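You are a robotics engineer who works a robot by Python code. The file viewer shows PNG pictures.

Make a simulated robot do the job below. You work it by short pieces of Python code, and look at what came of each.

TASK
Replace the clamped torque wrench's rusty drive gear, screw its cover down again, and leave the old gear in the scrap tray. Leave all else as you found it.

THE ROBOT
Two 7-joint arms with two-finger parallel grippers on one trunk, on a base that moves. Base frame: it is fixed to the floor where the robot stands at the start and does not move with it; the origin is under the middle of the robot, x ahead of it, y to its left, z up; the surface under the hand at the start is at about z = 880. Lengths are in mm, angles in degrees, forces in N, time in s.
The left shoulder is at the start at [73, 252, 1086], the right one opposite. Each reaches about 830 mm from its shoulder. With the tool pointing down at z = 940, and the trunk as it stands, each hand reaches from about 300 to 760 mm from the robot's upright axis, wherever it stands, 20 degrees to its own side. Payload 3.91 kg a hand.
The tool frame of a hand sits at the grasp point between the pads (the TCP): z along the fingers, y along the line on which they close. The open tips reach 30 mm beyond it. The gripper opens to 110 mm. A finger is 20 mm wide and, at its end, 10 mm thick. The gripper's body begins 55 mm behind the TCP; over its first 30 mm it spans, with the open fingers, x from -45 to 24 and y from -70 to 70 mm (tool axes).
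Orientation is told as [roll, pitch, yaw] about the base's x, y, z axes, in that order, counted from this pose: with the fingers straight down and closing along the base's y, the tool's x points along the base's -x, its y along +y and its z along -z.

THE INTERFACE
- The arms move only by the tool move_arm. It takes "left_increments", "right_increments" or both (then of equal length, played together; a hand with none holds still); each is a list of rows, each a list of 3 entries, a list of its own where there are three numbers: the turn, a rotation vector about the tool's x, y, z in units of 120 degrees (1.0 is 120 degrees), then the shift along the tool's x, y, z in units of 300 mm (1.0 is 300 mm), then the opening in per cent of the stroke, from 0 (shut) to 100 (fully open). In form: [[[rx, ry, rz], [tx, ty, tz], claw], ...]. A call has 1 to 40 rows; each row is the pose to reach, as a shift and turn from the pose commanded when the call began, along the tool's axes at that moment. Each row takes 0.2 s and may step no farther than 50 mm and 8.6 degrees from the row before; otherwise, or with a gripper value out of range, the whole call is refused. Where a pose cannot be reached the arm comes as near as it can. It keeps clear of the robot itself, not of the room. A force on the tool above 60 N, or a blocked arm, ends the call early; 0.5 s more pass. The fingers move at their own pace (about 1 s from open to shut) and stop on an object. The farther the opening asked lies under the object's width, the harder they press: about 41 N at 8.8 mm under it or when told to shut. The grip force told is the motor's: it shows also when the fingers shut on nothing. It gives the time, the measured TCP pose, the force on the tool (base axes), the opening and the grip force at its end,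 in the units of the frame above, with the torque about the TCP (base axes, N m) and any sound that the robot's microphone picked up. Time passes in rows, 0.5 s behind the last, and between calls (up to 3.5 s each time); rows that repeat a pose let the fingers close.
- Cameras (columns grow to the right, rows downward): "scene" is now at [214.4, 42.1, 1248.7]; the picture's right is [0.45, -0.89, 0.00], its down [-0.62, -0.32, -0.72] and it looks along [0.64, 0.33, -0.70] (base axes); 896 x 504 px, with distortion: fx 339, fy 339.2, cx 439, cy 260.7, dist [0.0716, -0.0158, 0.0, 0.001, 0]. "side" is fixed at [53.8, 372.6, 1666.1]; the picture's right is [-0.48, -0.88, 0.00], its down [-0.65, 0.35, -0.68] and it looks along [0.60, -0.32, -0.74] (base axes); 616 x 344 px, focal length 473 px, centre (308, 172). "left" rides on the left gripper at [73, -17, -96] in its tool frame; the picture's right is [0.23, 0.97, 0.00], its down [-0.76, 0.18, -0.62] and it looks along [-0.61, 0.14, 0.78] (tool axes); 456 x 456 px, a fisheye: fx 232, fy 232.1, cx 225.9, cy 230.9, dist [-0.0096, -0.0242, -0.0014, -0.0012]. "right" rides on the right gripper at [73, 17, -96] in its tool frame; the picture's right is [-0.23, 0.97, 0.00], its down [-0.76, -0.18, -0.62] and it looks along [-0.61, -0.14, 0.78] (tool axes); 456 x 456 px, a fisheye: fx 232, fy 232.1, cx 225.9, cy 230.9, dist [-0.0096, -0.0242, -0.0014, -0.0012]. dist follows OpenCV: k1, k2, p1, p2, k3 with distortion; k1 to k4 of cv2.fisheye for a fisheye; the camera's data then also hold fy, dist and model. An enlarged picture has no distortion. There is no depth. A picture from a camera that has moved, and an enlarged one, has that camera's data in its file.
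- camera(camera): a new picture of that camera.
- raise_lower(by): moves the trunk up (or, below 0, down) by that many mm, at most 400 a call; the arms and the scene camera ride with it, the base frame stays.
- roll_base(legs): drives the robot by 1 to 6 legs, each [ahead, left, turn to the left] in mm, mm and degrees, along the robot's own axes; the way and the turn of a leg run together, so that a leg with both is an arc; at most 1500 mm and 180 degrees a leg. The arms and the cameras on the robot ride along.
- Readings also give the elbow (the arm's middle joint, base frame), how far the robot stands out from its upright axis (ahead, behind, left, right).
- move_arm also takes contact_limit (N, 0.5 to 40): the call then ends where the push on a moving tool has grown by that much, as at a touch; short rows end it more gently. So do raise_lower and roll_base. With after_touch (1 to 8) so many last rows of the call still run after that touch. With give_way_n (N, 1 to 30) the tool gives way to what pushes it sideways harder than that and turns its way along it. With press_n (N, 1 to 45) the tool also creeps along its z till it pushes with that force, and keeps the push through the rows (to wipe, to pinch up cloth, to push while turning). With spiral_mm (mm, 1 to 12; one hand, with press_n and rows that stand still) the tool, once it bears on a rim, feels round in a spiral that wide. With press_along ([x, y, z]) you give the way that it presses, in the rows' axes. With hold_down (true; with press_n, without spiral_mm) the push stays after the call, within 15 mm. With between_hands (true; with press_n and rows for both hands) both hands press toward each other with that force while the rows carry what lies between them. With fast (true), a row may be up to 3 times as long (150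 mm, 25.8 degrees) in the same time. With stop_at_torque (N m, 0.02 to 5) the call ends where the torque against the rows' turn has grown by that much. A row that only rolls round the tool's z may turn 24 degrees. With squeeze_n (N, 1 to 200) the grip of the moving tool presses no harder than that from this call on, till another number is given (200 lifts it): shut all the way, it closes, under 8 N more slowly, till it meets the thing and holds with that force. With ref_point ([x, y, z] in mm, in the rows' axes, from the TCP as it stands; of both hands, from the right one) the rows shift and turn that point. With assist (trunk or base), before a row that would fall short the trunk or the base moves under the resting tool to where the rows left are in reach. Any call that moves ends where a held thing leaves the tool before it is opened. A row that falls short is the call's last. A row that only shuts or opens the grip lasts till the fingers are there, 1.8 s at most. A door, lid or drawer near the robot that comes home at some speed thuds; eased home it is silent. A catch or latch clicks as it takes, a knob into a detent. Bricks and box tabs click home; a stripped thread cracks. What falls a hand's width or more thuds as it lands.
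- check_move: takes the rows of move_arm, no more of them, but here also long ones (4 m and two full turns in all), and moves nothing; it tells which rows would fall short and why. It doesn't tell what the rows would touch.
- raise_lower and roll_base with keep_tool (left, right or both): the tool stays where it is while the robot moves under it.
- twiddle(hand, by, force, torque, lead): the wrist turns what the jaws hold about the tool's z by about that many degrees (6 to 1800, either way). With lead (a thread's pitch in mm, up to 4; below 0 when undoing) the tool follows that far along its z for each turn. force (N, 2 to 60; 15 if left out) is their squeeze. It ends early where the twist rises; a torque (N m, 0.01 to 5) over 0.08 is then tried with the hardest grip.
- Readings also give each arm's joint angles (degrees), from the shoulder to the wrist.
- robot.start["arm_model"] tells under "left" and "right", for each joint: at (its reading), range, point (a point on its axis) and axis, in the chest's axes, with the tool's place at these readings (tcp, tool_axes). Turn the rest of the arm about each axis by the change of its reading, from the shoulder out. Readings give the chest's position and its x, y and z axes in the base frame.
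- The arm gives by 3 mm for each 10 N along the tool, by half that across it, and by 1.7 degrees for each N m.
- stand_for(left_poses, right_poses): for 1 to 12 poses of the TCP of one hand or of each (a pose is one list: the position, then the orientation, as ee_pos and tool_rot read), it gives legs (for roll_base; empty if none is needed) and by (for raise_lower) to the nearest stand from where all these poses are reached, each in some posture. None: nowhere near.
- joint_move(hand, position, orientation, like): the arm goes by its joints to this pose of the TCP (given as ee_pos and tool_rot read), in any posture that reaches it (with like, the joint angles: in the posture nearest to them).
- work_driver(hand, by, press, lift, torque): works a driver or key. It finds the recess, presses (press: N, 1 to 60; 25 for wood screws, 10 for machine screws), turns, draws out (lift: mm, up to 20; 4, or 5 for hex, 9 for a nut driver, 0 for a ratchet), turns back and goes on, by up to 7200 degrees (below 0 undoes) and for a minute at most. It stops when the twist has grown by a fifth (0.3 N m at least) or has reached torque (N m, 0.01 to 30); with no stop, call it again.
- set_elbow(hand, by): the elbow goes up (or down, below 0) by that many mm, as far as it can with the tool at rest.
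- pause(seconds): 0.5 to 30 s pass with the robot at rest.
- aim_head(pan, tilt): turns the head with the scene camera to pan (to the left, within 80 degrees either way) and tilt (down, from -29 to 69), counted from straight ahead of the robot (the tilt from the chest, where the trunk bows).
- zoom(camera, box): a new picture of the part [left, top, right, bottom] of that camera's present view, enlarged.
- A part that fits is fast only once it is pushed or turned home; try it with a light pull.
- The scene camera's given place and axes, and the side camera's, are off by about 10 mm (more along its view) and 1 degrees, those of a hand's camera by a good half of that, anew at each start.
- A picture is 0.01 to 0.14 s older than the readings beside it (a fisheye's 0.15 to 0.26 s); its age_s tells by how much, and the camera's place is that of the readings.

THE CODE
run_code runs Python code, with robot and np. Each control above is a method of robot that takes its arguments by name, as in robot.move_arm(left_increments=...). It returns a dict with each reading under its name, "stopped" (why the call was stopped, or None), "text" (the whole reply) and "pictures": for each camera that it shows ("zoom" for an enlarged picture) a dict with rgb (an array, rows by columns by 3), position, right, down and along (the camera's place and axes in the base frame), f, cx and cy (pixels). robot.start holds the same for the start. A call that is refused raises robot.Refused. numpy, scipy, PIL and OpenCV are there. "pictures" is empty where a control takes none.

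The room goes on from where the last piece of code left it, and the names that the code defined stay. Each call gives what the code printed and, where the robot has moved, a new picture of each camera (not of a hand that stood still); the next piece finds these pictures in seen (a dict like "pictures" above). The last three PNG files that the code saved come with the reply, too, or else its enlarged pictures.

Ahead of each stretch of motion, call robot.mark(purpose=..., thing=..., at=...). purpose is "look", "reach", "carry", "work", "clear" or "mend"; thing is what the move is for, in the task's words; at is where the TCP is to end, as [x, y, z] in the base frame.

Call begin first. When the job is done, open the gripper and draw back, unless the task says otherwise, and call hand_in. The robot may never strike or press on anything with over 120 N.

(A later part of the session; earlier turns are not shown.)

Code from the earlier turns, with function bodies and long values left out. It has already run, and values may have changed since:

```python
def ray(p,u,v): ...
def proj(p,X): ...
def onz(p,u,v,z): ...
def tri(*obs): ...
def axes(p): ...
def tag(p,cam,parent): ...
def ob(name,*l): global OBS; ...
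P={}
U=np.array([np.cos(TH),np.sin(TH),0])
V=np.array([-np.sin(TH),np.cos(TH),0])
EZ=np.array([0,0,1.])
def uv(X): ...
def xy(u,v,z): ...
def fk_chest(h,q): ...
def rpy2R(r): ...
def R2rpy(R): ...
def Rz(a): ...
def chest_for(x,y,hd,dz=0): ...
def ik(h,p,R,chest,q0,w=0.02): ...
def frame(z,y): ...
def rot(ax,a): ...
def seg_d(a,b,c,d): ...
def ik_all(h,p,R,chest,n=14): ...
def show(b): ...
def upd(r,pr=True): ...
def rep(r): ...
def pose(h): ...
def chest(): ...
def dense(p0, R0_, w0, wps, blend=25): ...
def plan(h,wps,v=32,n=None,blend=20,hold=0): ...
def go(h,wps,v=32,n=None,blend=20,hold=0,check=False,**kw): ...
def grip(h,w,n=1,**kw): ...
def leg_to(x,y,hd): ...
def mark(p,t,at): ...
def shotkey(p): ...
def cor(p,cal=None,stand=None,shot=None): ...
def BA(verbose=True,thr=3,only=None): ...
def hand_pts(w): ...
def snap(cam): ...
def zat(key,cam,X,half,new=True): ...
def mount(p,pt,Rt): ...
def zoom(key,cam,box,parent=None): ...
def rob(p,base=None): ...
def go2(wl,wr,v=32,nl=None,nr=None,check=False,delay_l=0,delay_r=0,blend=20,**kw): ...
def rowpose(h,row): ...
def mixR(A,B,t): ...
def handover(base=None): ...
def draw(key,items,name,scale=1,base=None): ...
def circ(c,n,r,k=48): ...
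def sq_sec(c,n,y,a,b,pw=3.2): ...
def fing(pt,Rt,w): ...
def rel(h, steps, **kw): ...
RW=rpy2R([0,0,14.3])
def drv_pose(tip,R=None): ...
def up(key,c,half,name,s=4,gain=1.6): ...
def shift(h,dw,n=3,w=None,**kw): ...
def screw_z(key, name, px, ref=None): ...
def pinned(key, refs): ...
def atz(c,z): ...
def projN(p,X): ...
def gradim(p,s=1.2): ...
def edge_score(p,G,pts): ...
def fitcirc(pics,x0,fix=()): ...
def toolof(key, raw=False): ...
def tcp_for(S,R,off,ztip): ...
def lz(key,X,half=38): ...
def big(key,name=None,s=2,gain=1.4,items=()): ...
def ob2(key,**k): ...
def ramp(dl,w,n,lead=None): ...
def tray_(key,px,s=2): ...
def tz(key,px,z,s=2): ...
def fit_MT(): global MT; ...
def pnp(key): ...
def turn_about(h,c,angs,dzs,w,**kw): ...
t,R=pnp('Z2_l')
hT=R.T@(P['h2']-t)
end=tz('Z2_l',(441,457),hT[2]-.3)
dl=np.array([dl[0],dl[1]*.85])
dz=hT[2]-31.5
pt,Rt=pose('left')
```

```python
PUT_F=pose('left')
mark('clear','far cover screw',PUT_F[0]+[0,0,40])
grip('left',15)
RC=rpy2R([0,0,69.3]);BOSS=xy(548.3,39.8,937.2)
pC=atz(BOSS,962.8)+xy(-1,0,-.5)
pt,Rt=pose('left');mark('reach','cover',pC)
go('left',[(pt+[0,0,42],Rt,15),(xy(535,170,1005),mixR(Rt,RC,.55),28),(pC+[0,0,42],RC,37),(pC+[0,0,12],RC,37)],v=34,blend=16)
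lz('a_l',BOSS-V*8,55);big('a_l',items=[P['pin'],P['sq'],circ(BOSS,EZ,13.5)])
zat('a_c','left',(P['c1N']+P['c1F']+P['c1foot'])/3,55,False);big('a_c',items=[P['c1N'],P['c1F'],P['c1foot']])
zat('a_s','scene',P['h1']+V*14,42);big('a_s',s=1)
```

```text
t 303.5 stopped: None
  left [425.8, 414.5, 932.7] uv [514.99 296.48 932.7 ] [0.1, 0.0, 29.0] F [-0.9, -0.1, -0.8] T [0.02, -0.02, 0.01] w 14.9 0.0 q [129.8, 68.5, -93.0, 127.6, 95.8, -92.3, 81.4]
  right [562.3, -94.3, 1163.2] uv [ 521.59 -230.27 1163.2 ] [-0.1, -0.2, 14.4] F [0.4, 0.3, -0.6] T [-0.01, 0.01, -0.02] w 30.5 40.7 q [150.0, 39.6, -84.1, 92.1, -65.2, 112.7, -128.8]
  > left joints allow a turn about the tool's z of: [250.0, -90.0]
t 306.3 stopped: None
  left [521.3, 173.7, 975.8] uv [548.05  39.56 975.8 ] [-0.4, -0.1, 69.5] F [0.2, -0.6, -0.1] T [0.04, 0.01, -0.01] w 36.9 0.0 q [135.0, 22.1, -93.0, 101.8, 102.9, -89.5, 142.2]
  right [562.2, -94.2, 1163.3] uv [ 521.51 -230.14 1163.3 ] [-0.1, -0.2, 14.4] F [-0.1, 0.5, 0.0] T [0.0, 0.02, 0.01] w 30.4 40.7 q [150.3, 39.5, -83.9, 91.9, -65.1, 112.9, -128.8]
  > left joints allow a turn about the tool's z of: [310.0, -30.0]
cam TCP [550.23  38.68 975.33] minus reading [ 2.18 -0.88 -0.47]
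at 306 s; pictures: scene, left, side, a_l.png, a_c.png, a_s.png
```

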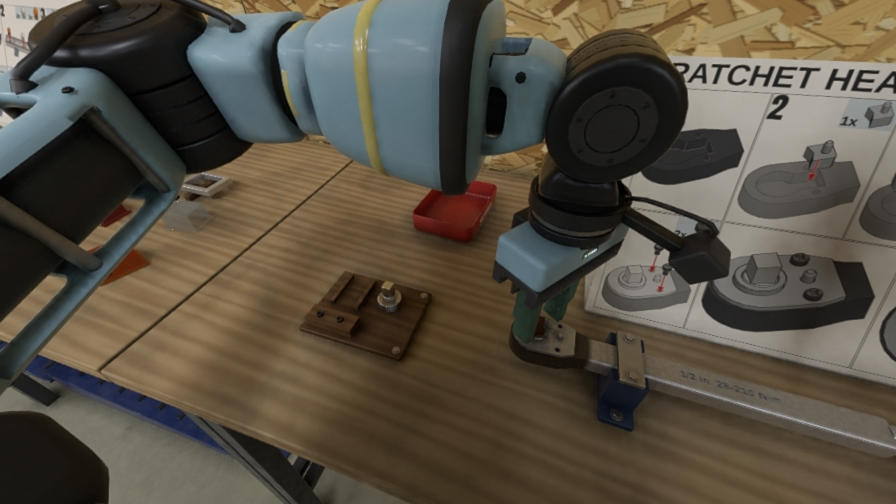

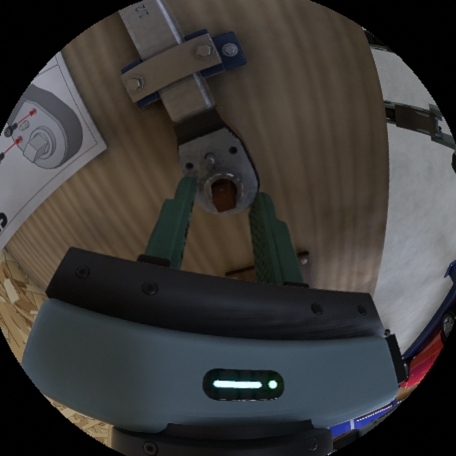

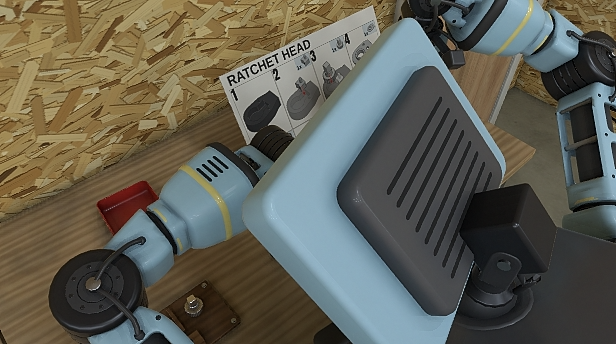

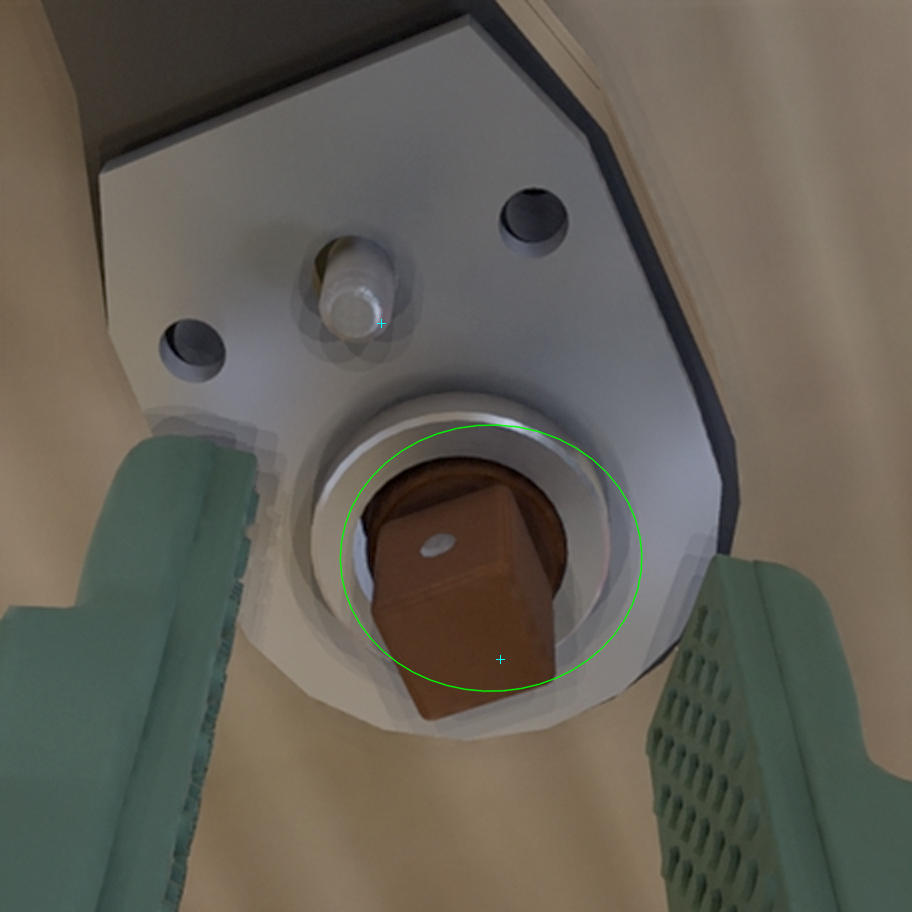

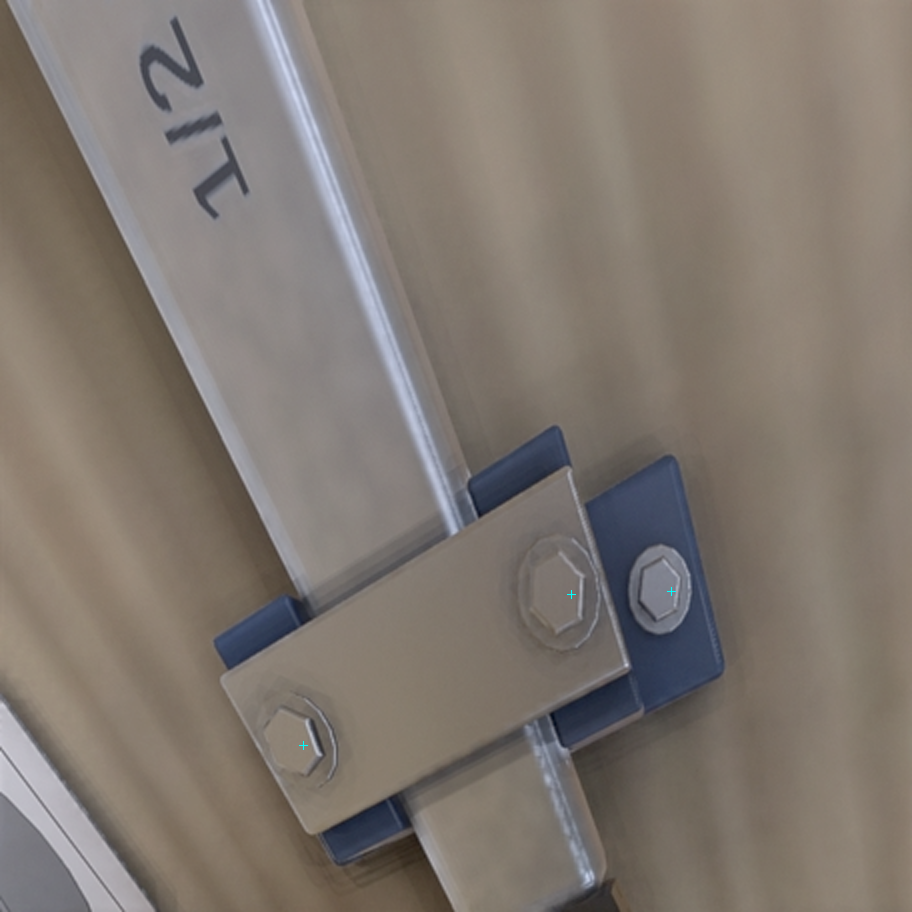

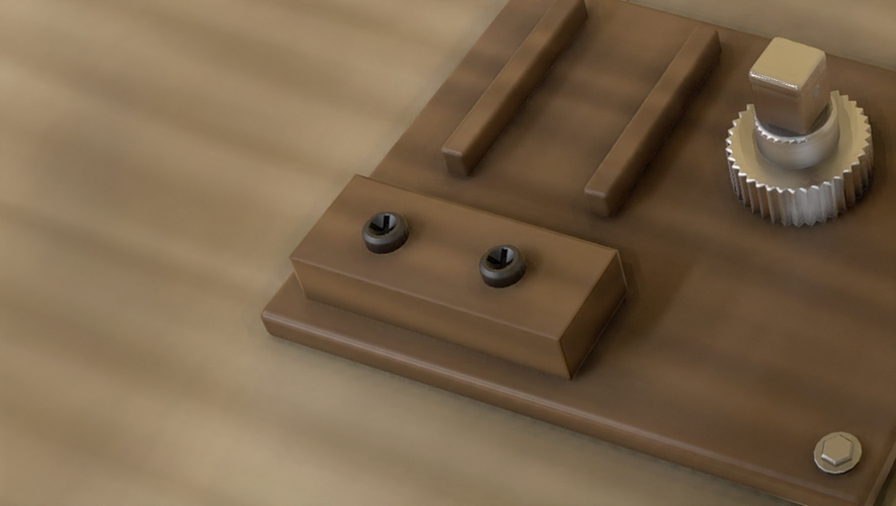

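```python
ob2('a_c',c1N=(555,593),c1F=(291,741),c1foot=(659,589));ob2('a_l',pin=(352,313,3))
t,R=pnp('a_l')
b=fitcirc([cor('a_l')],[548.3,39.8,937.2,13.4],fix=(2,));print(b)
b2=fitcirc([cor('a_l')],[548.3,39.8,937.8,9.4],fix=(2,));print(b2)
bT=R.T@(xy(*b[:3])-t);print(bT)
pa=cor('a_l')
for n,px in[('holeN',(534,223)),('holeF',(193,350)),('cornerN',(469,27)),('cornerF',(102,174)),('pinhole',(354,272))]: print(n,uv(onz(pa,px[0]/2,px[1]/2,932.1)))
big('a_l',items=[circ(xy(*b[:3]),EZ,b[3]),circ(xy(*b2[:3]),EZ,b2[3]),circ(xy(b[0],b[1],932.1),EZ,b[3])])
```

```text
pnp [ 2.11  0.72 -0.34 -0.01  0.03  0.02] res [ 0.4 -0.7 -0.2  0.5  0.4  0.2  0.4  0.4]
camTCP [548.33  39.82 976.04] reading [548.05  39.56 975.8 ] [-0.31 -0.11 69.72]
[548.57  38.95 937.2   13.34]
[548.61  39.01 937.8    9.58]
[ 0.65 -0.48 38.84]
holeN [532.93  15.6  932.1 ]
holeF [564.02  15.31 932.1 ]
cornerN [532.48  -0.24 932.1 ]
cornerF [564.14  -0.6  932.1 ]
pinhole [548.35  14.04 932.1 ]
at 306 s; pictures: a_l.png
```

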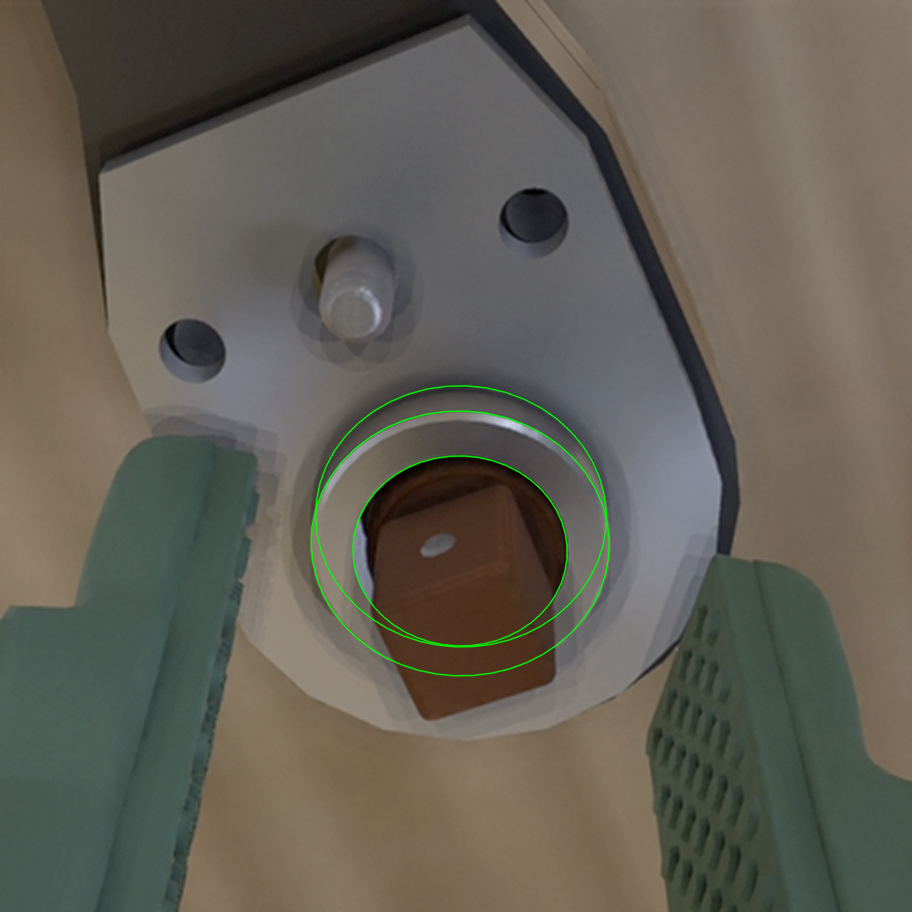

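```python
dl=np.array([bT[0],bT[1]-.2,13.1])
pt,Rt=pose('left');mark('reach','cover',pt+Rt@dl)
r=rel('left',ramp(dl,34,4,.5),contact_limit=3)
lz('b_l',BOSS-V*8,55);big('b_l')
zat('b_c','left',(P['c1N']+P['c1F']+P['c1foot'])/3,55,False);big('b_c',items=[P['c1N'],P['c1F'],P['c1foot']])
```

```text
t 307.9 stopped: stopped in row 4 (left hand): the force on the tool changed by as much as was asked; the commanded pose now lies on the row's line, as far along as the tool got
  left [521.6, 173.1, 963.2] uv [548.19  38.9  963.2 ] [-0.4, -0.1, 69.5] F [1.0, 0.5, 1.2] T [0.0, -0.06, -0.02] w 33.9 0.1 q [133.8, 22.1, -93.5, 102.3, 101.6, -88.7, 142.5]
  right [562.3, -94.3, 1163.2] uv [ 521.59 -230.27 1163.2 ] [-0.1, -0.2, 14.4] F [-0.3, 0.2, -1.2] T [-0.01, -0.01, 0.0] w 30.4 40.9 q [150.3, 39.5, -83.9, 91.9, -65.1, 112.9, -128.8]
  > left joints allow a turn about the tool's z of: [310.0, -30.0]
  > stopped in row 4 (left hand): the force on the tool changed by as much as was asked; the commanded pose now lies on the row's line, as far along as the tool got
cam TCP [548.74  40.16 964.36] minus reading [0.55 1.26 1.16]
at 308 s; pictures: scene, left, side, b_l.png, b_c.png
```

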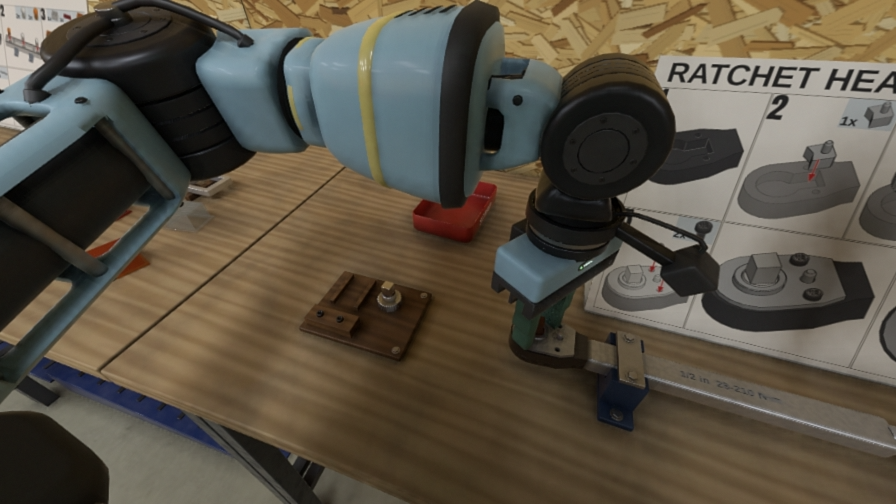

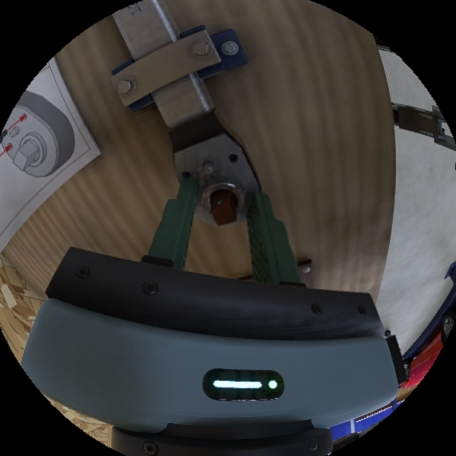

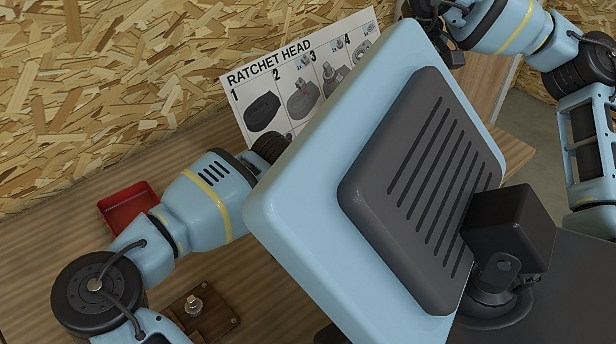

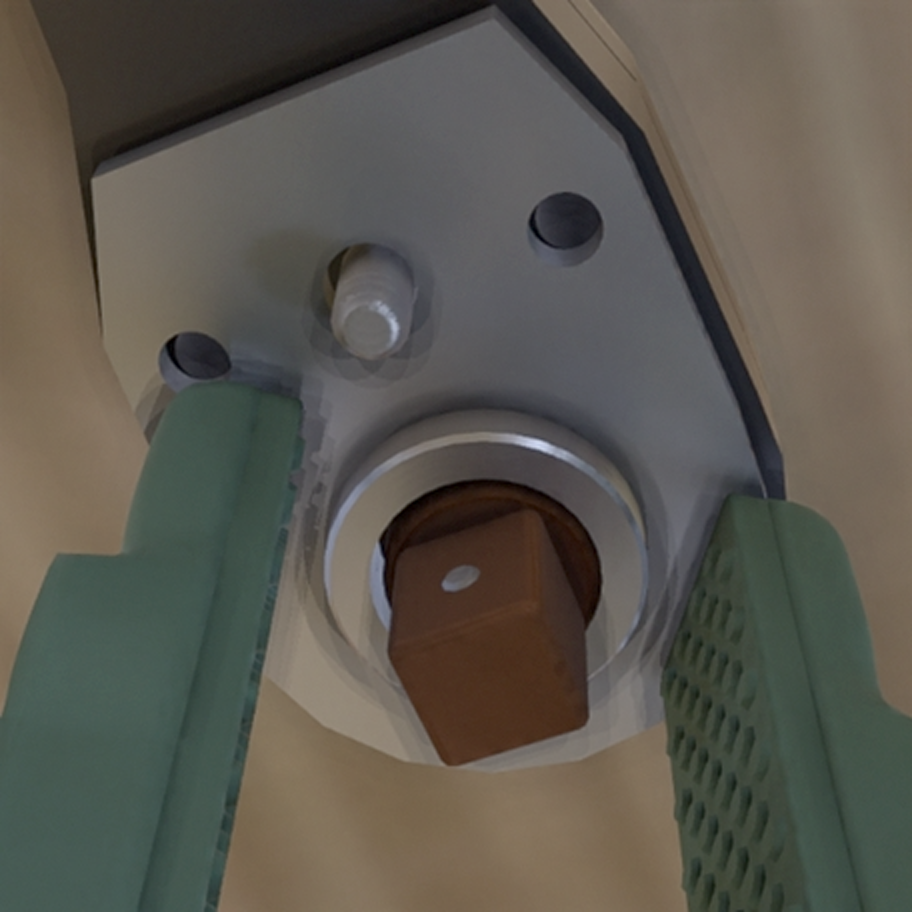

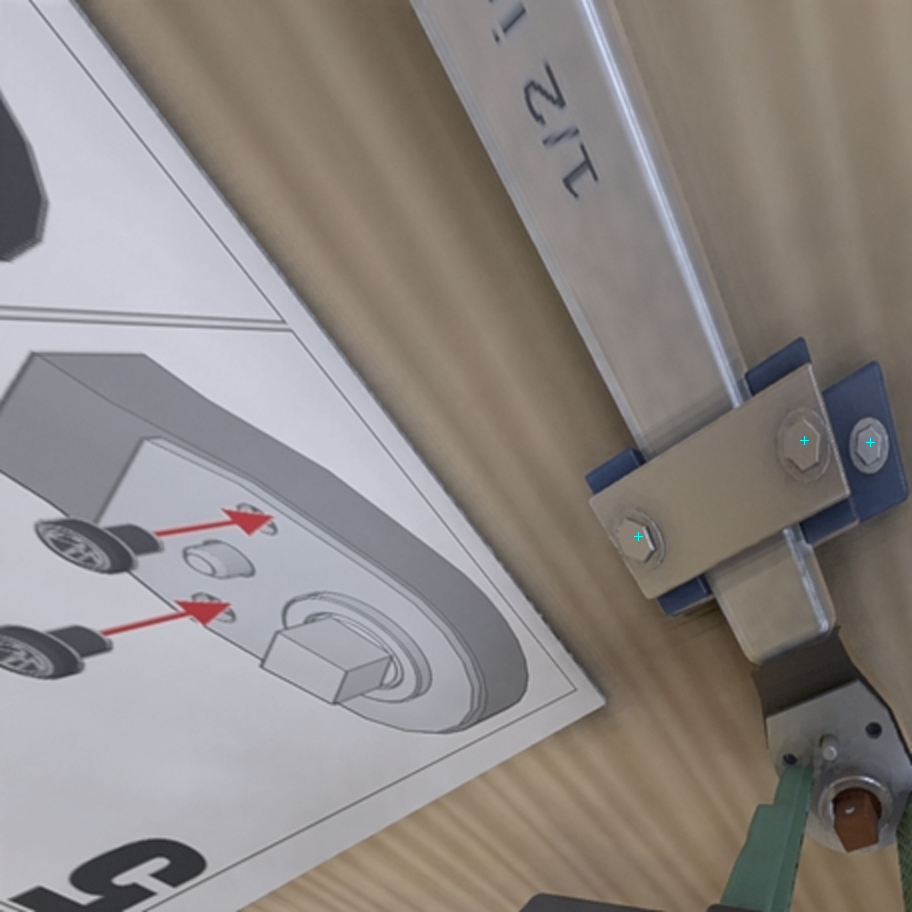

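```python
ob2('b_c',c1N=(802,442,1),c1F=(635,539,1),c1foot=(869,446,1),shBL=(605,704,1.5));ob2('b_l',pin=(368,329,3))
t,R=pnp('b_l');b=fitcirc([cor('b_l')],[548.5,39,937.2,13.4],fix=(2,));bT=R.T@(xy(*b[:3])-t);print(b,bT)
dy=bT[1]-.2;dy=dy if abs(dy)>.3 else 0
mark('reach','cover',pose('left')[0])
rel('left',[([0,dy,-.4],30),([0,dy,-.4],0),([0,dy,-.4],0),([0,dy,-.4],0)],squeeze_n=30)
PICK_C=pose('left')
lz('c_l',BOSS-V*8,55);big('c_l')
```

```text
pnp [ 0.49 -1.08  0.58  0.02  0.01  0.  ] res [ 0.1  0.7  0.1  0.3 -0.1 -0.6 -0.2 -0.7  0.1 -0.8]
camTCP [548.08  39.86 963.2 ] reading [548.19  38.9  963.2 ] [-0.3  -0.1  69.74]
[548.76  39.71 937.2   13.46] [-0.22 -0.51 26.  ]
t 309.1 stopped: None
  left [521.4, 172.7, 962.5] uv [547.9   38.56 962.5 ] [-0.3, -0.1, 69.5] F [-0.6, 0.5, -0.1] T [0.05, 0.02, -0.03] w 25.8 26.7 q [133.8, 22.0, -93.5, 102.0, 101.7, -88.8, 142.4]
  right [562.3, -94.3, 1163.2] uv [ 521.59 -230.27 1163.2 ] [-0.1, -0.2, 14.4] F [0.0, -0.1, -0.5] T [0.01, 0.02, -0.01] w 30.4 40.7 q [150.3, 39.5, -83.9, 91.9, -65.1, 112.9, -128.8]
  > left joints allow a turn about the tool's z of: [310.0, -30.0]
cam TCP [549.55  38.88 964.35] minus reading [1.65 0.32 1.85]
at 309 s; pictures: scene, left, side, c_l.png
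```

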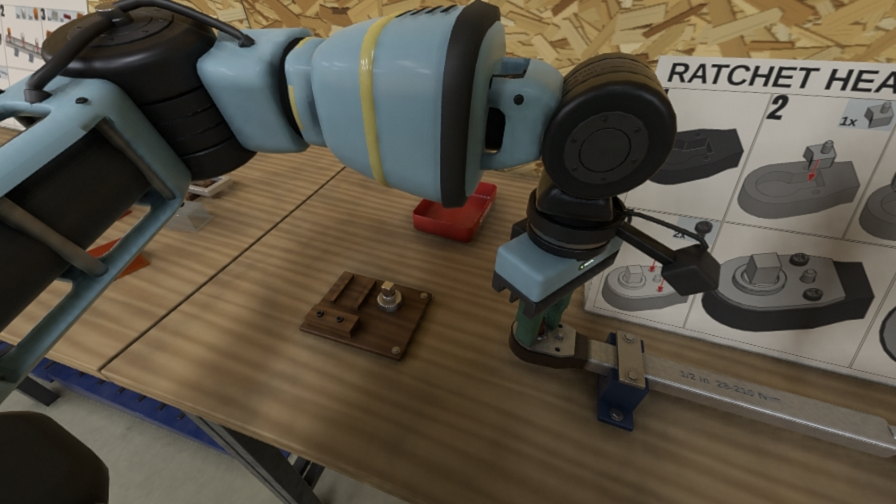

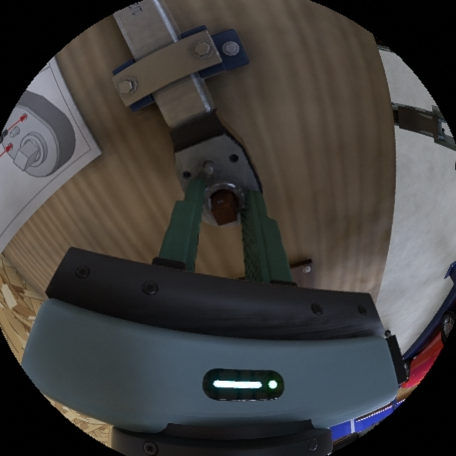

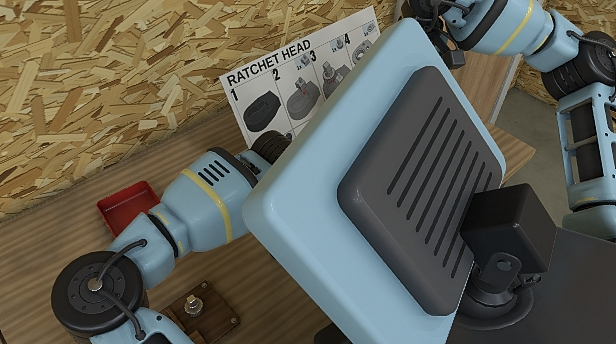

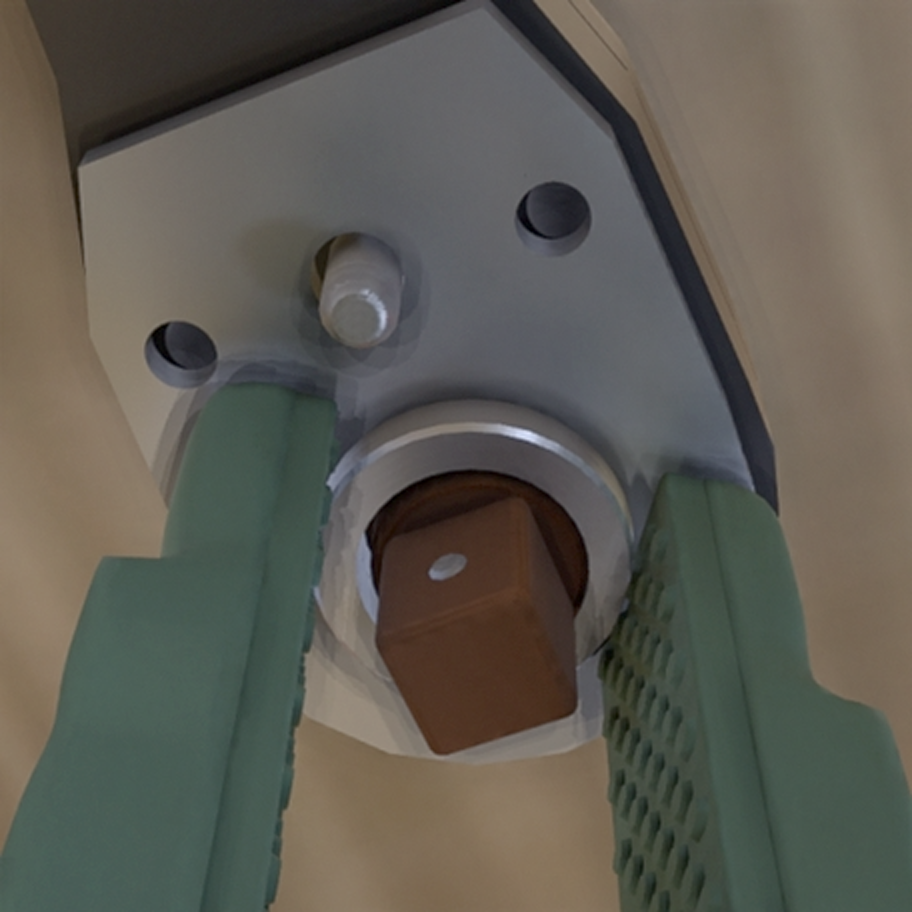

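```python
pt,Rt=pose('left');mark('carry','cover',pt+[0,0,32])
dv=Rt.T@(V*.3-U*.1)
r=rel('left',[(dv+Rt.T@[0,0,z],0) for z in(1.5,5,10,15,20,26,32)],contact_limit=5)
zat('d_s','scene',P['sN']+[0,0,8],42);big('d_s',s=1)
pt,Rt=pose('left');lz('d_l',pt+Rt@[6,-4,32],62);big('d_l')
```

```text
t 310.9 stopped: None
  left [521.6, 173.2, 996.9] uv [548.22  39.   996.9 ] [-0.3, -0.2, 69.5] F [-0.2, -0.8, -0.9] T [0.03, -0.01, 0.02] w 25.8 26.3 q [136.2, 21.6, -91.1, 100.3, 104.5, -91.9, 141.6]
  right [562.3, -94.4, 1163.2] uv [ 521.56 -230.36 1163.2 ] [-0.1, -0.2, 14.4] F [0.4, -0.3, -1.0] T [0.0, -0.02, 0.01] w 30.4 41.1 q [150.3, 39.5, -83.9, 91.9, -65.1, 112.9, -128.8]
  > left joints allow a turn about the tool's z of: [310.0, -30.0]
cam TCP [550.84  37.93 996.45] minus reading [ 2.62 -1.07 -0.45]
at 311 s; pictures: scene, left, side, d_s.png, d_l.png
```

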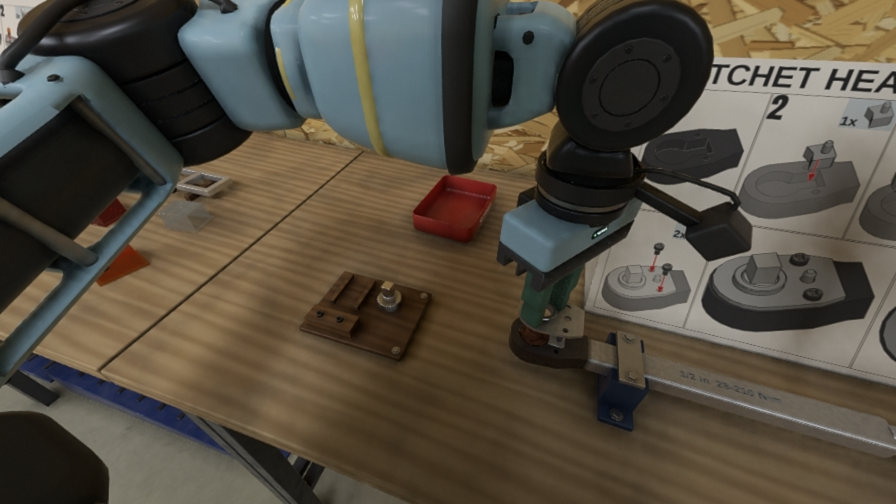

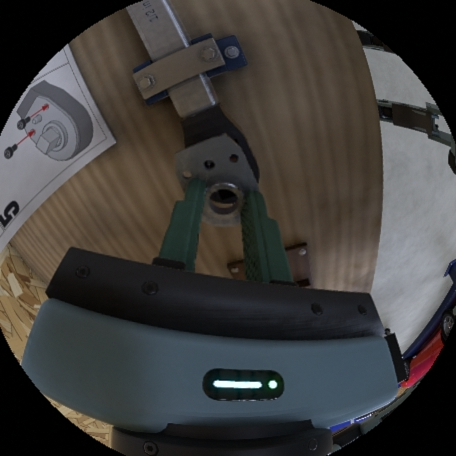

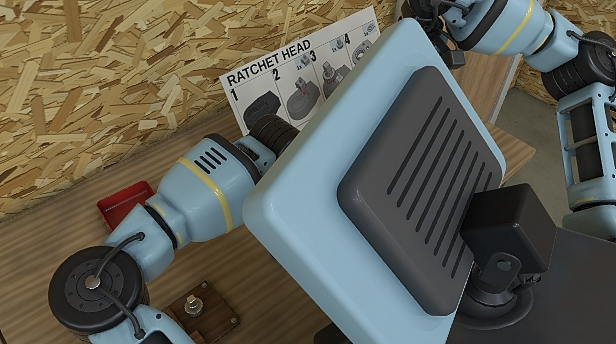

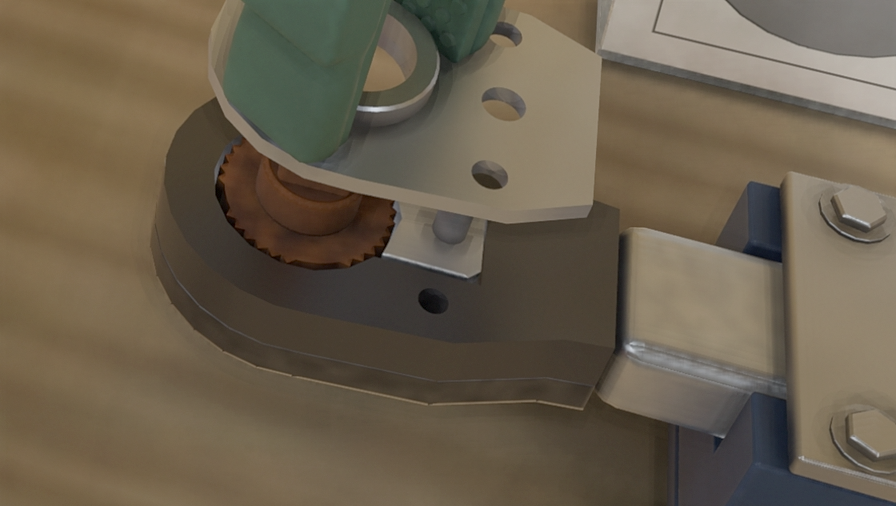

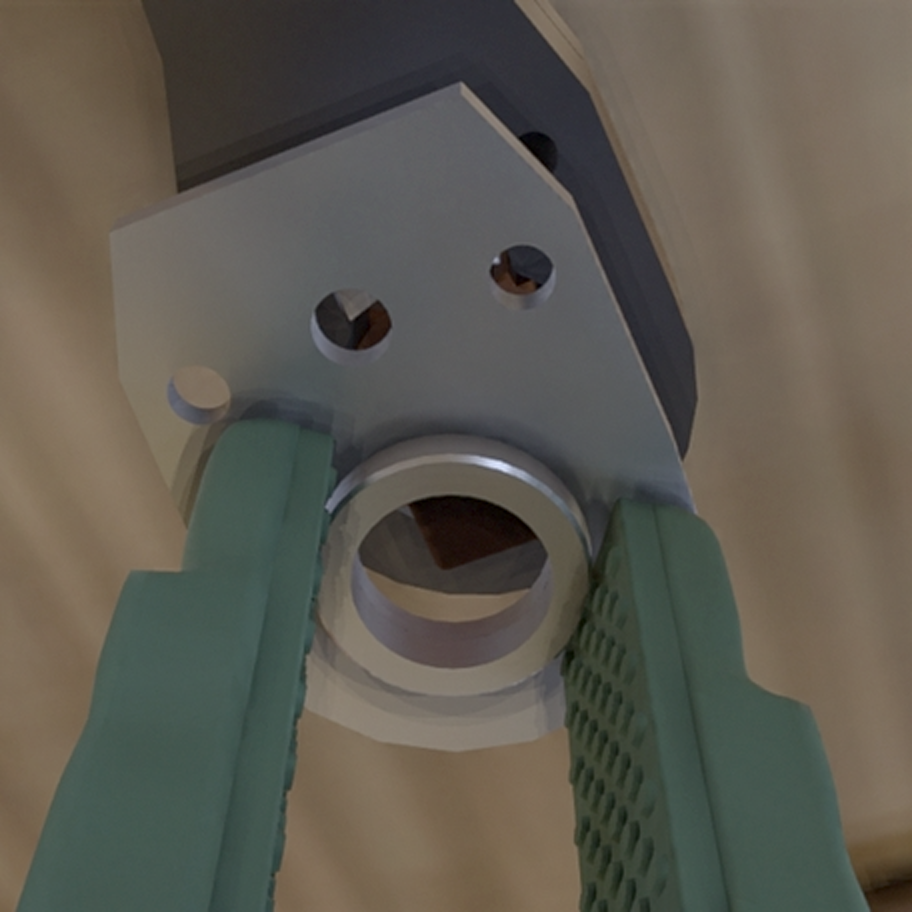

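```python
pt,Rt=pose('left');RC=rpy2R([0,0,69.5])
pRail=xy(566.5,291,928.5)
mark('carry','cover',pRail)
go('left',[(xy(555,150,1000),RC),(pRail+[0,0,52],RC),(pRail+[0,0,8],RC)],v=34,blend=18)
zat('e_s','scene',P['sN']+[0,0,8],42);big('e_s',s=1)
pt,Rt=pose('left');lz('e_l',pt+Rt@[10,-4,32],75);big('e_l')
```

```text
t 313.5 stopped: None
  left [480.0, 419.5, 933.6] uv [568.74 287.94 933.6 ] [0.1, 0.1, 69.5] F [0.3, 0.2, -1.1] T [-0.02, 0.01, -0.01] w 25.8 26.9 q [131.1, 62.2, -95.0, 115.7, 96.2, -91.7, 116.3]
  right [562.3, -94.1, 1163.2] uv [ 521.63 -230.07 1163.2 ] [-0.1, -0.2, 14.4] F [0.2, -0.9, -0.6] T [-0.02, 0.0, 0.01] w 30.4 40.9 q [150.2, 39.5, -84.0, 91.9, -65.1, 112.9, -128.8]
  > left joints allow a turn about the tool's z of: [280.0, -50.0]
cam TCP [570.97 290.35 935.45] minus reading [2.23 2.41 1.85]
at 314 s; pictures: scene, left, side, e_s.png, e_l.png
```

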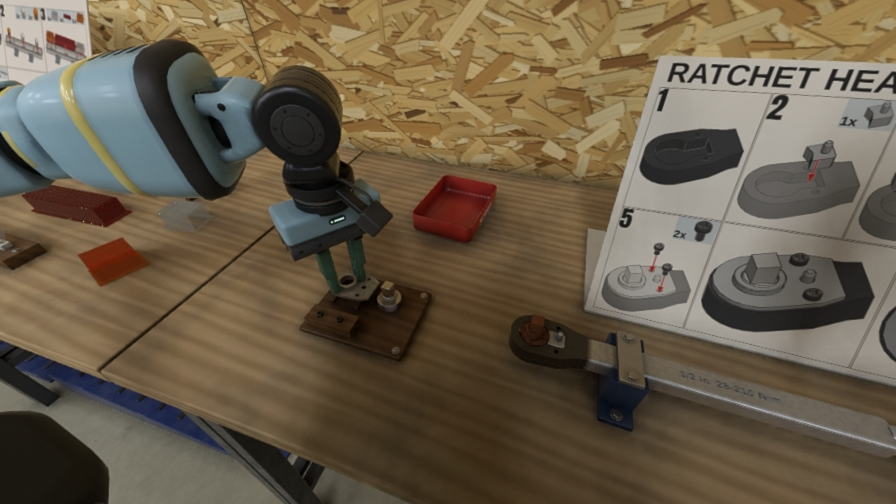

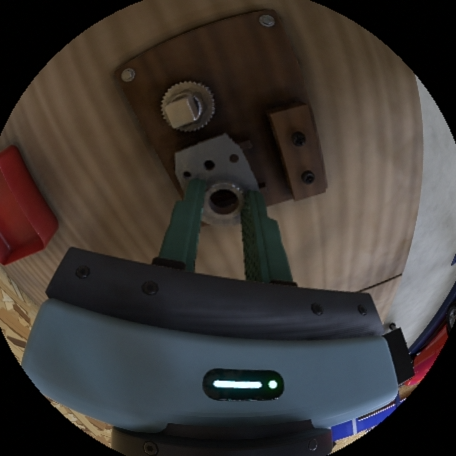

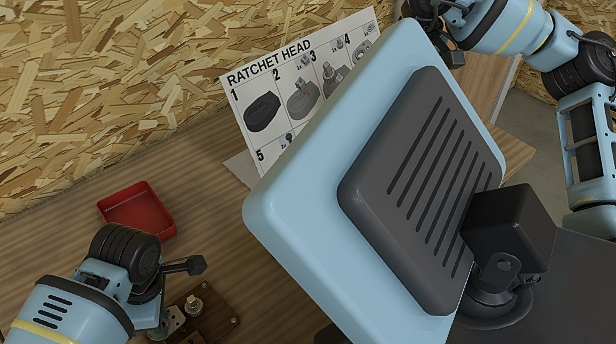

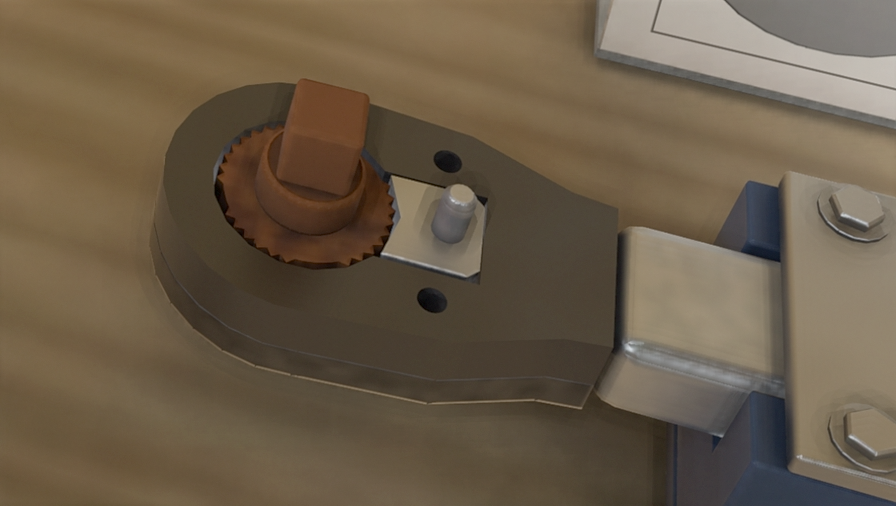

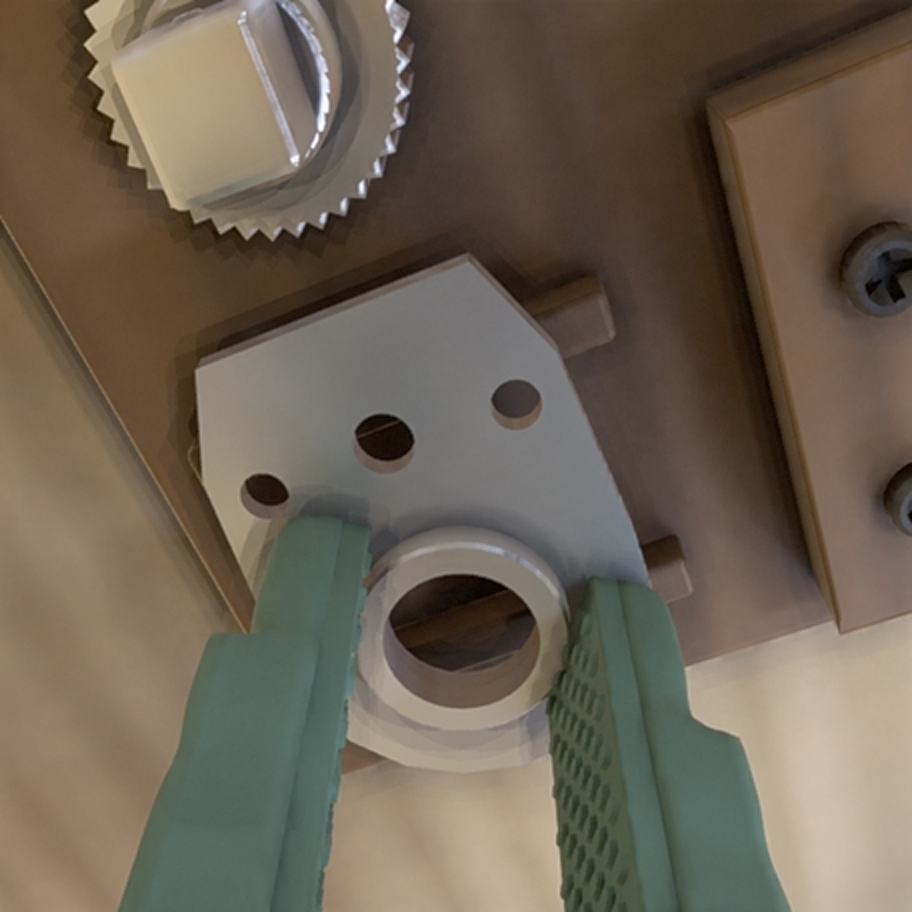

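```python
zat('e_g','left',P['gtop']-[0,0,14],42,False)
zat('e_w','left',P['gtop']+xy(-15,10,-25),100,False);big('e_w',items=[P[n] for n in('b1','b2','gtop','kNR','kFR','r1n','r2n','kFL')])
pt,Rt=pose('left');mark('carry','cover',pt+xy(-1.5,1,-6))
dv=Rt.T@xy(-1.5,1,0)
r=rel('left',[(dv+[0,0,z],0) for z in(2,4,6,8,9.5)],contact_limit=2.5)
PUT_C=pose('left')
if r['stopped']:
    mark('clear','cover',PUT_C[0]);grip('left',35)
big('e_g')
```

```text
t 314.9 stopped: stopped in row 5 (left hand): the force on the tool changed by as much as was asked; the commanded pose now lies on the row's line, as far along as the tool got
  left [476.5, 420.9, 928.8] uv [565.7  290.16 928.8 ] [0.0, 0.1, 69.5] F [0.7, 0.1, -0.6] T [-0.02, -0.04, -0.01] w 25.7 26.1 q [130.4, 62.8, -95.1, 116.6, 95.5, -91.1, 116.6]
  right [562.3, -94.3, 1163.1] uv [ 521.59 -230.27 1163.1 ] [-0.1, -0.2, 14.4] F [0.4, 0.4, -1.1] T [-0.02, 0.01, -0.02] w 30.4 40.9 q [150.2, 39.5, -84.0, 91.9, -65.1, 112.9, -128.8]
  > left joints allow a turn about the tool's z of: [290.0, -50.0]
  > stopped in row 5 (left hand): the force on the tool changed by as much as was asked; the commanded pose now lies on the row's line, as far along as the tool got
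t 315.5 stopped: None
  left [476.6, 420.8, 928.8] uv [565.77 290.04 928.8 ] [0.0, 0.1, 69.5] F [-1.1, 0.1, -0.4] T [0.0, 0.01, 0.01] w 34.5 0.0 q [130.4, 62.8, -95.1, 116.6, 95.5, -91.1, 116.6]
  right [562.3, -94.3, 1163.2] uv [ 521.59 -230.27 1163.2 ] [-0.1, -0.2, 14.4] F [0.4, -0.5, -0.7] T [0.0, 0.04, 0.02] w 30.4 41.2 q [150.2, 39.5, -83.9, 91.9, -65.1, 112.9, -128.8]
  > left joints allow a turn about the tool's z of: [290.0, -50.0]
at 316 s; pictures: scene, left, side, e_w.png, e_g.png
```

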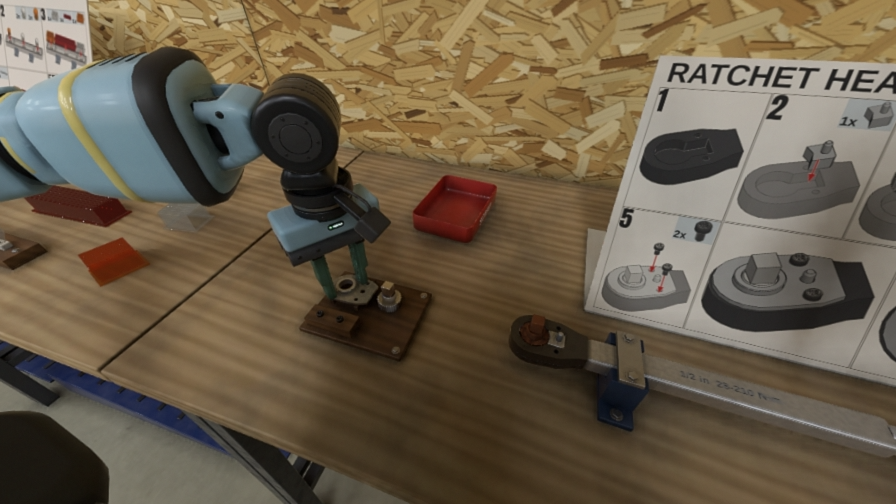

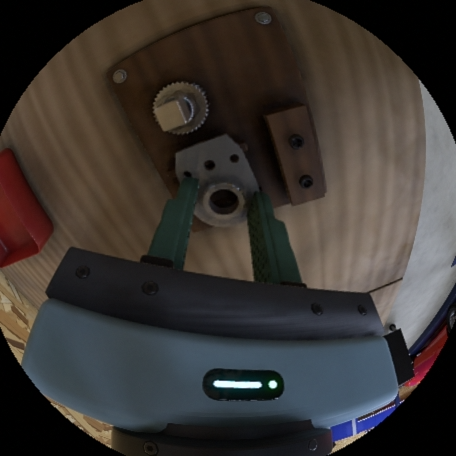

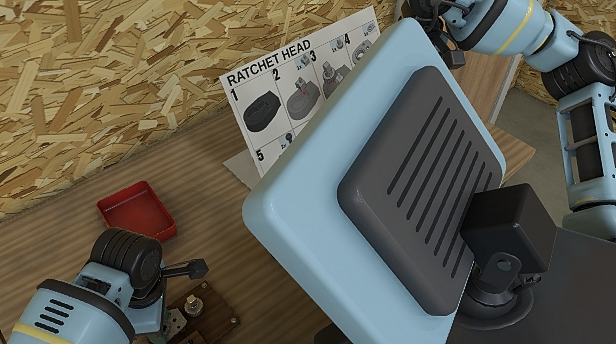

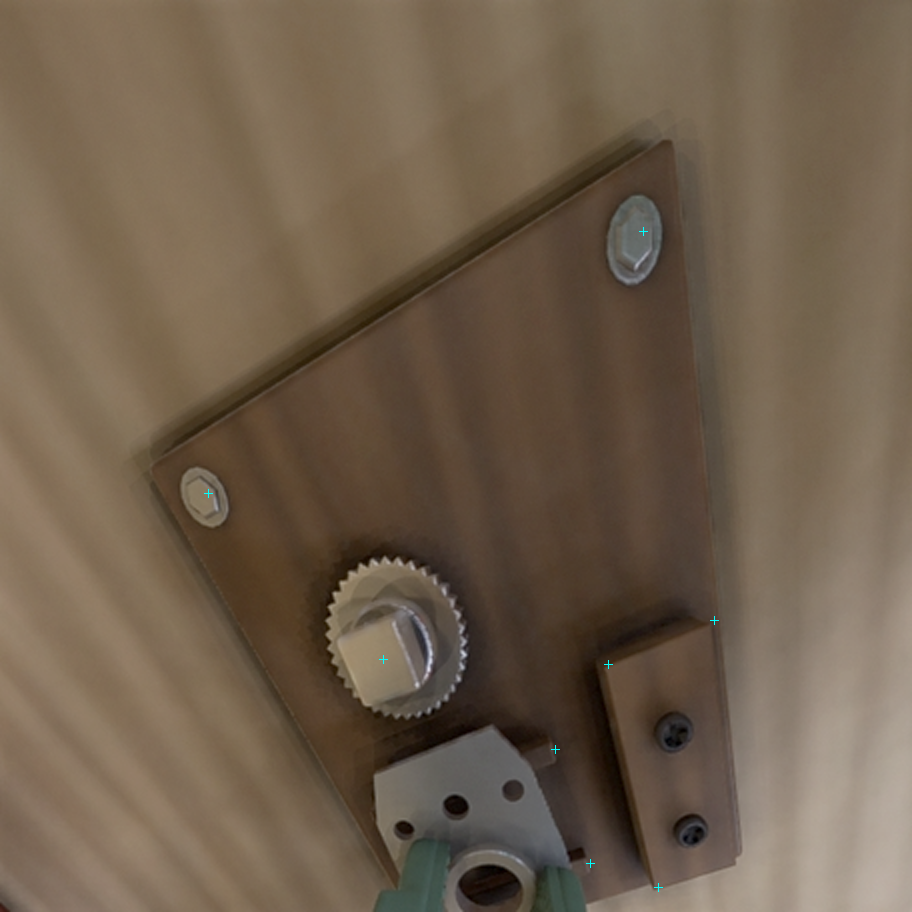

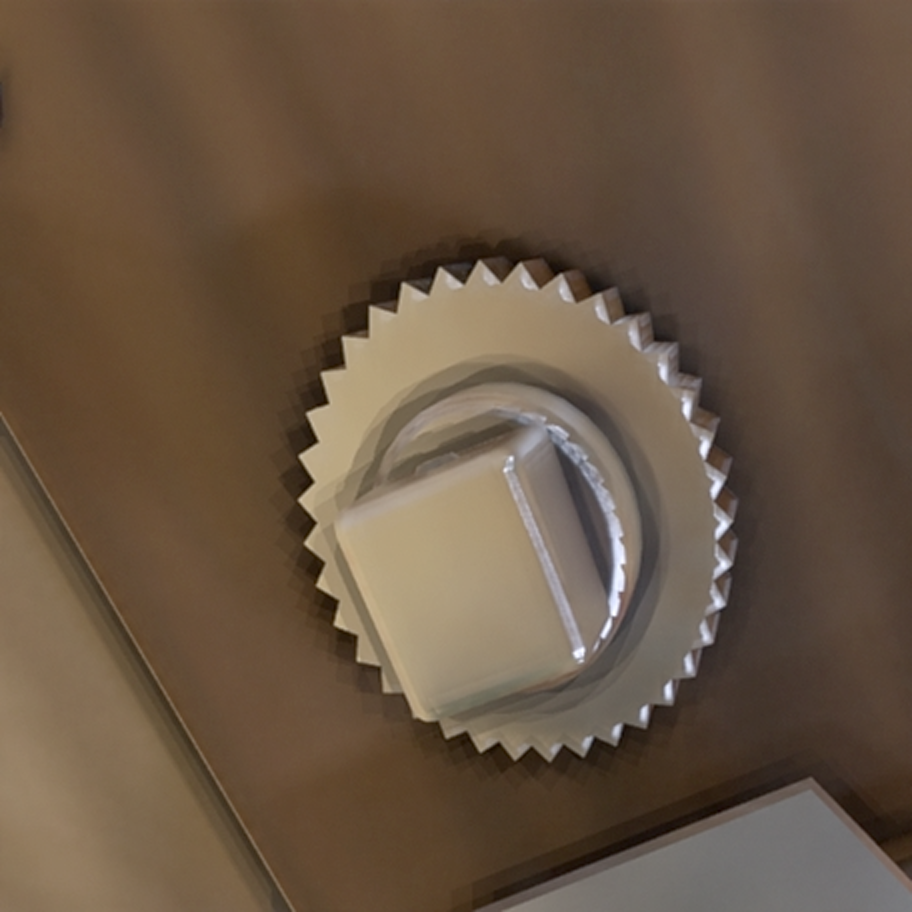

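```python
ob2('e_w',b1=(636,241,1.5),b2=(201,497,1),kFR=(602,668,1.5),kNR=(710,624,1.5),kFL=(653,889,2));ob2('e_g',gtop=(462,587,2))
pt,Rt=pose('left');SQ=xy(547.8,40,953)
pQ=atz(SQ,971)+xy(-.5,0,0)
mark('reach','rusty drive gear',pQ)
go('left',[(pt+[0,0,48],Rt,35),(xy(558,170,1008),mixR(Rt,RW,.55),28),(pQ+[0,0,38],RW,24),(pQ+[0,0,9],RW,24)],v=34,blend=16)
lz('f_l',SQ-[0,0,18]-V*6,55);big('f_l',items=[P['pin'],P['sq']])
zat('f_c','left',(P['c1N']+P['c1F']+P['c1foot'])/3,55,False);big('f_c',items=[P['c1N'],P['c1F'],P['c1foot']])
zat('f_s','scene',P['r1n']+xy(20,0,0),48);big('f_s',s=1)
```

```text
t 318.6 stopped: None
  left [520.6, 176.2, 981.7] uv [547.99  42.15 981.7 ] [0.2, 0.1, 14.4] F [-0.2, -0.3, -0.2] T [-0.01, 0.05, 0.0] w 24.8 0.1 q [132.0, 22.3, -88.4, 101.2, 101.4, -93.8, 87.1]
  right [562.3, -94.3, 1162.8] uv [ 521.59 -230.27 1162.8 ] [-0.1, -0.1, 14.4] F [0.4, 0.0, -0.6] T [-0.04, 0.0, 0.01] w 30.4 41.2 q [150.2, 39.5, -84.0, 91.9, -65.1, 112.9, -128.8]
  > left joints allow a turn about the tool's z of: [260.0, -100.0]
cam TCP [549.08  40.99 983.45] minus reading [ 1.08 -1.16  1.75]
at 319 s; pictures: scene, left, side, f_l.png, f_c.png, f_s.png
```

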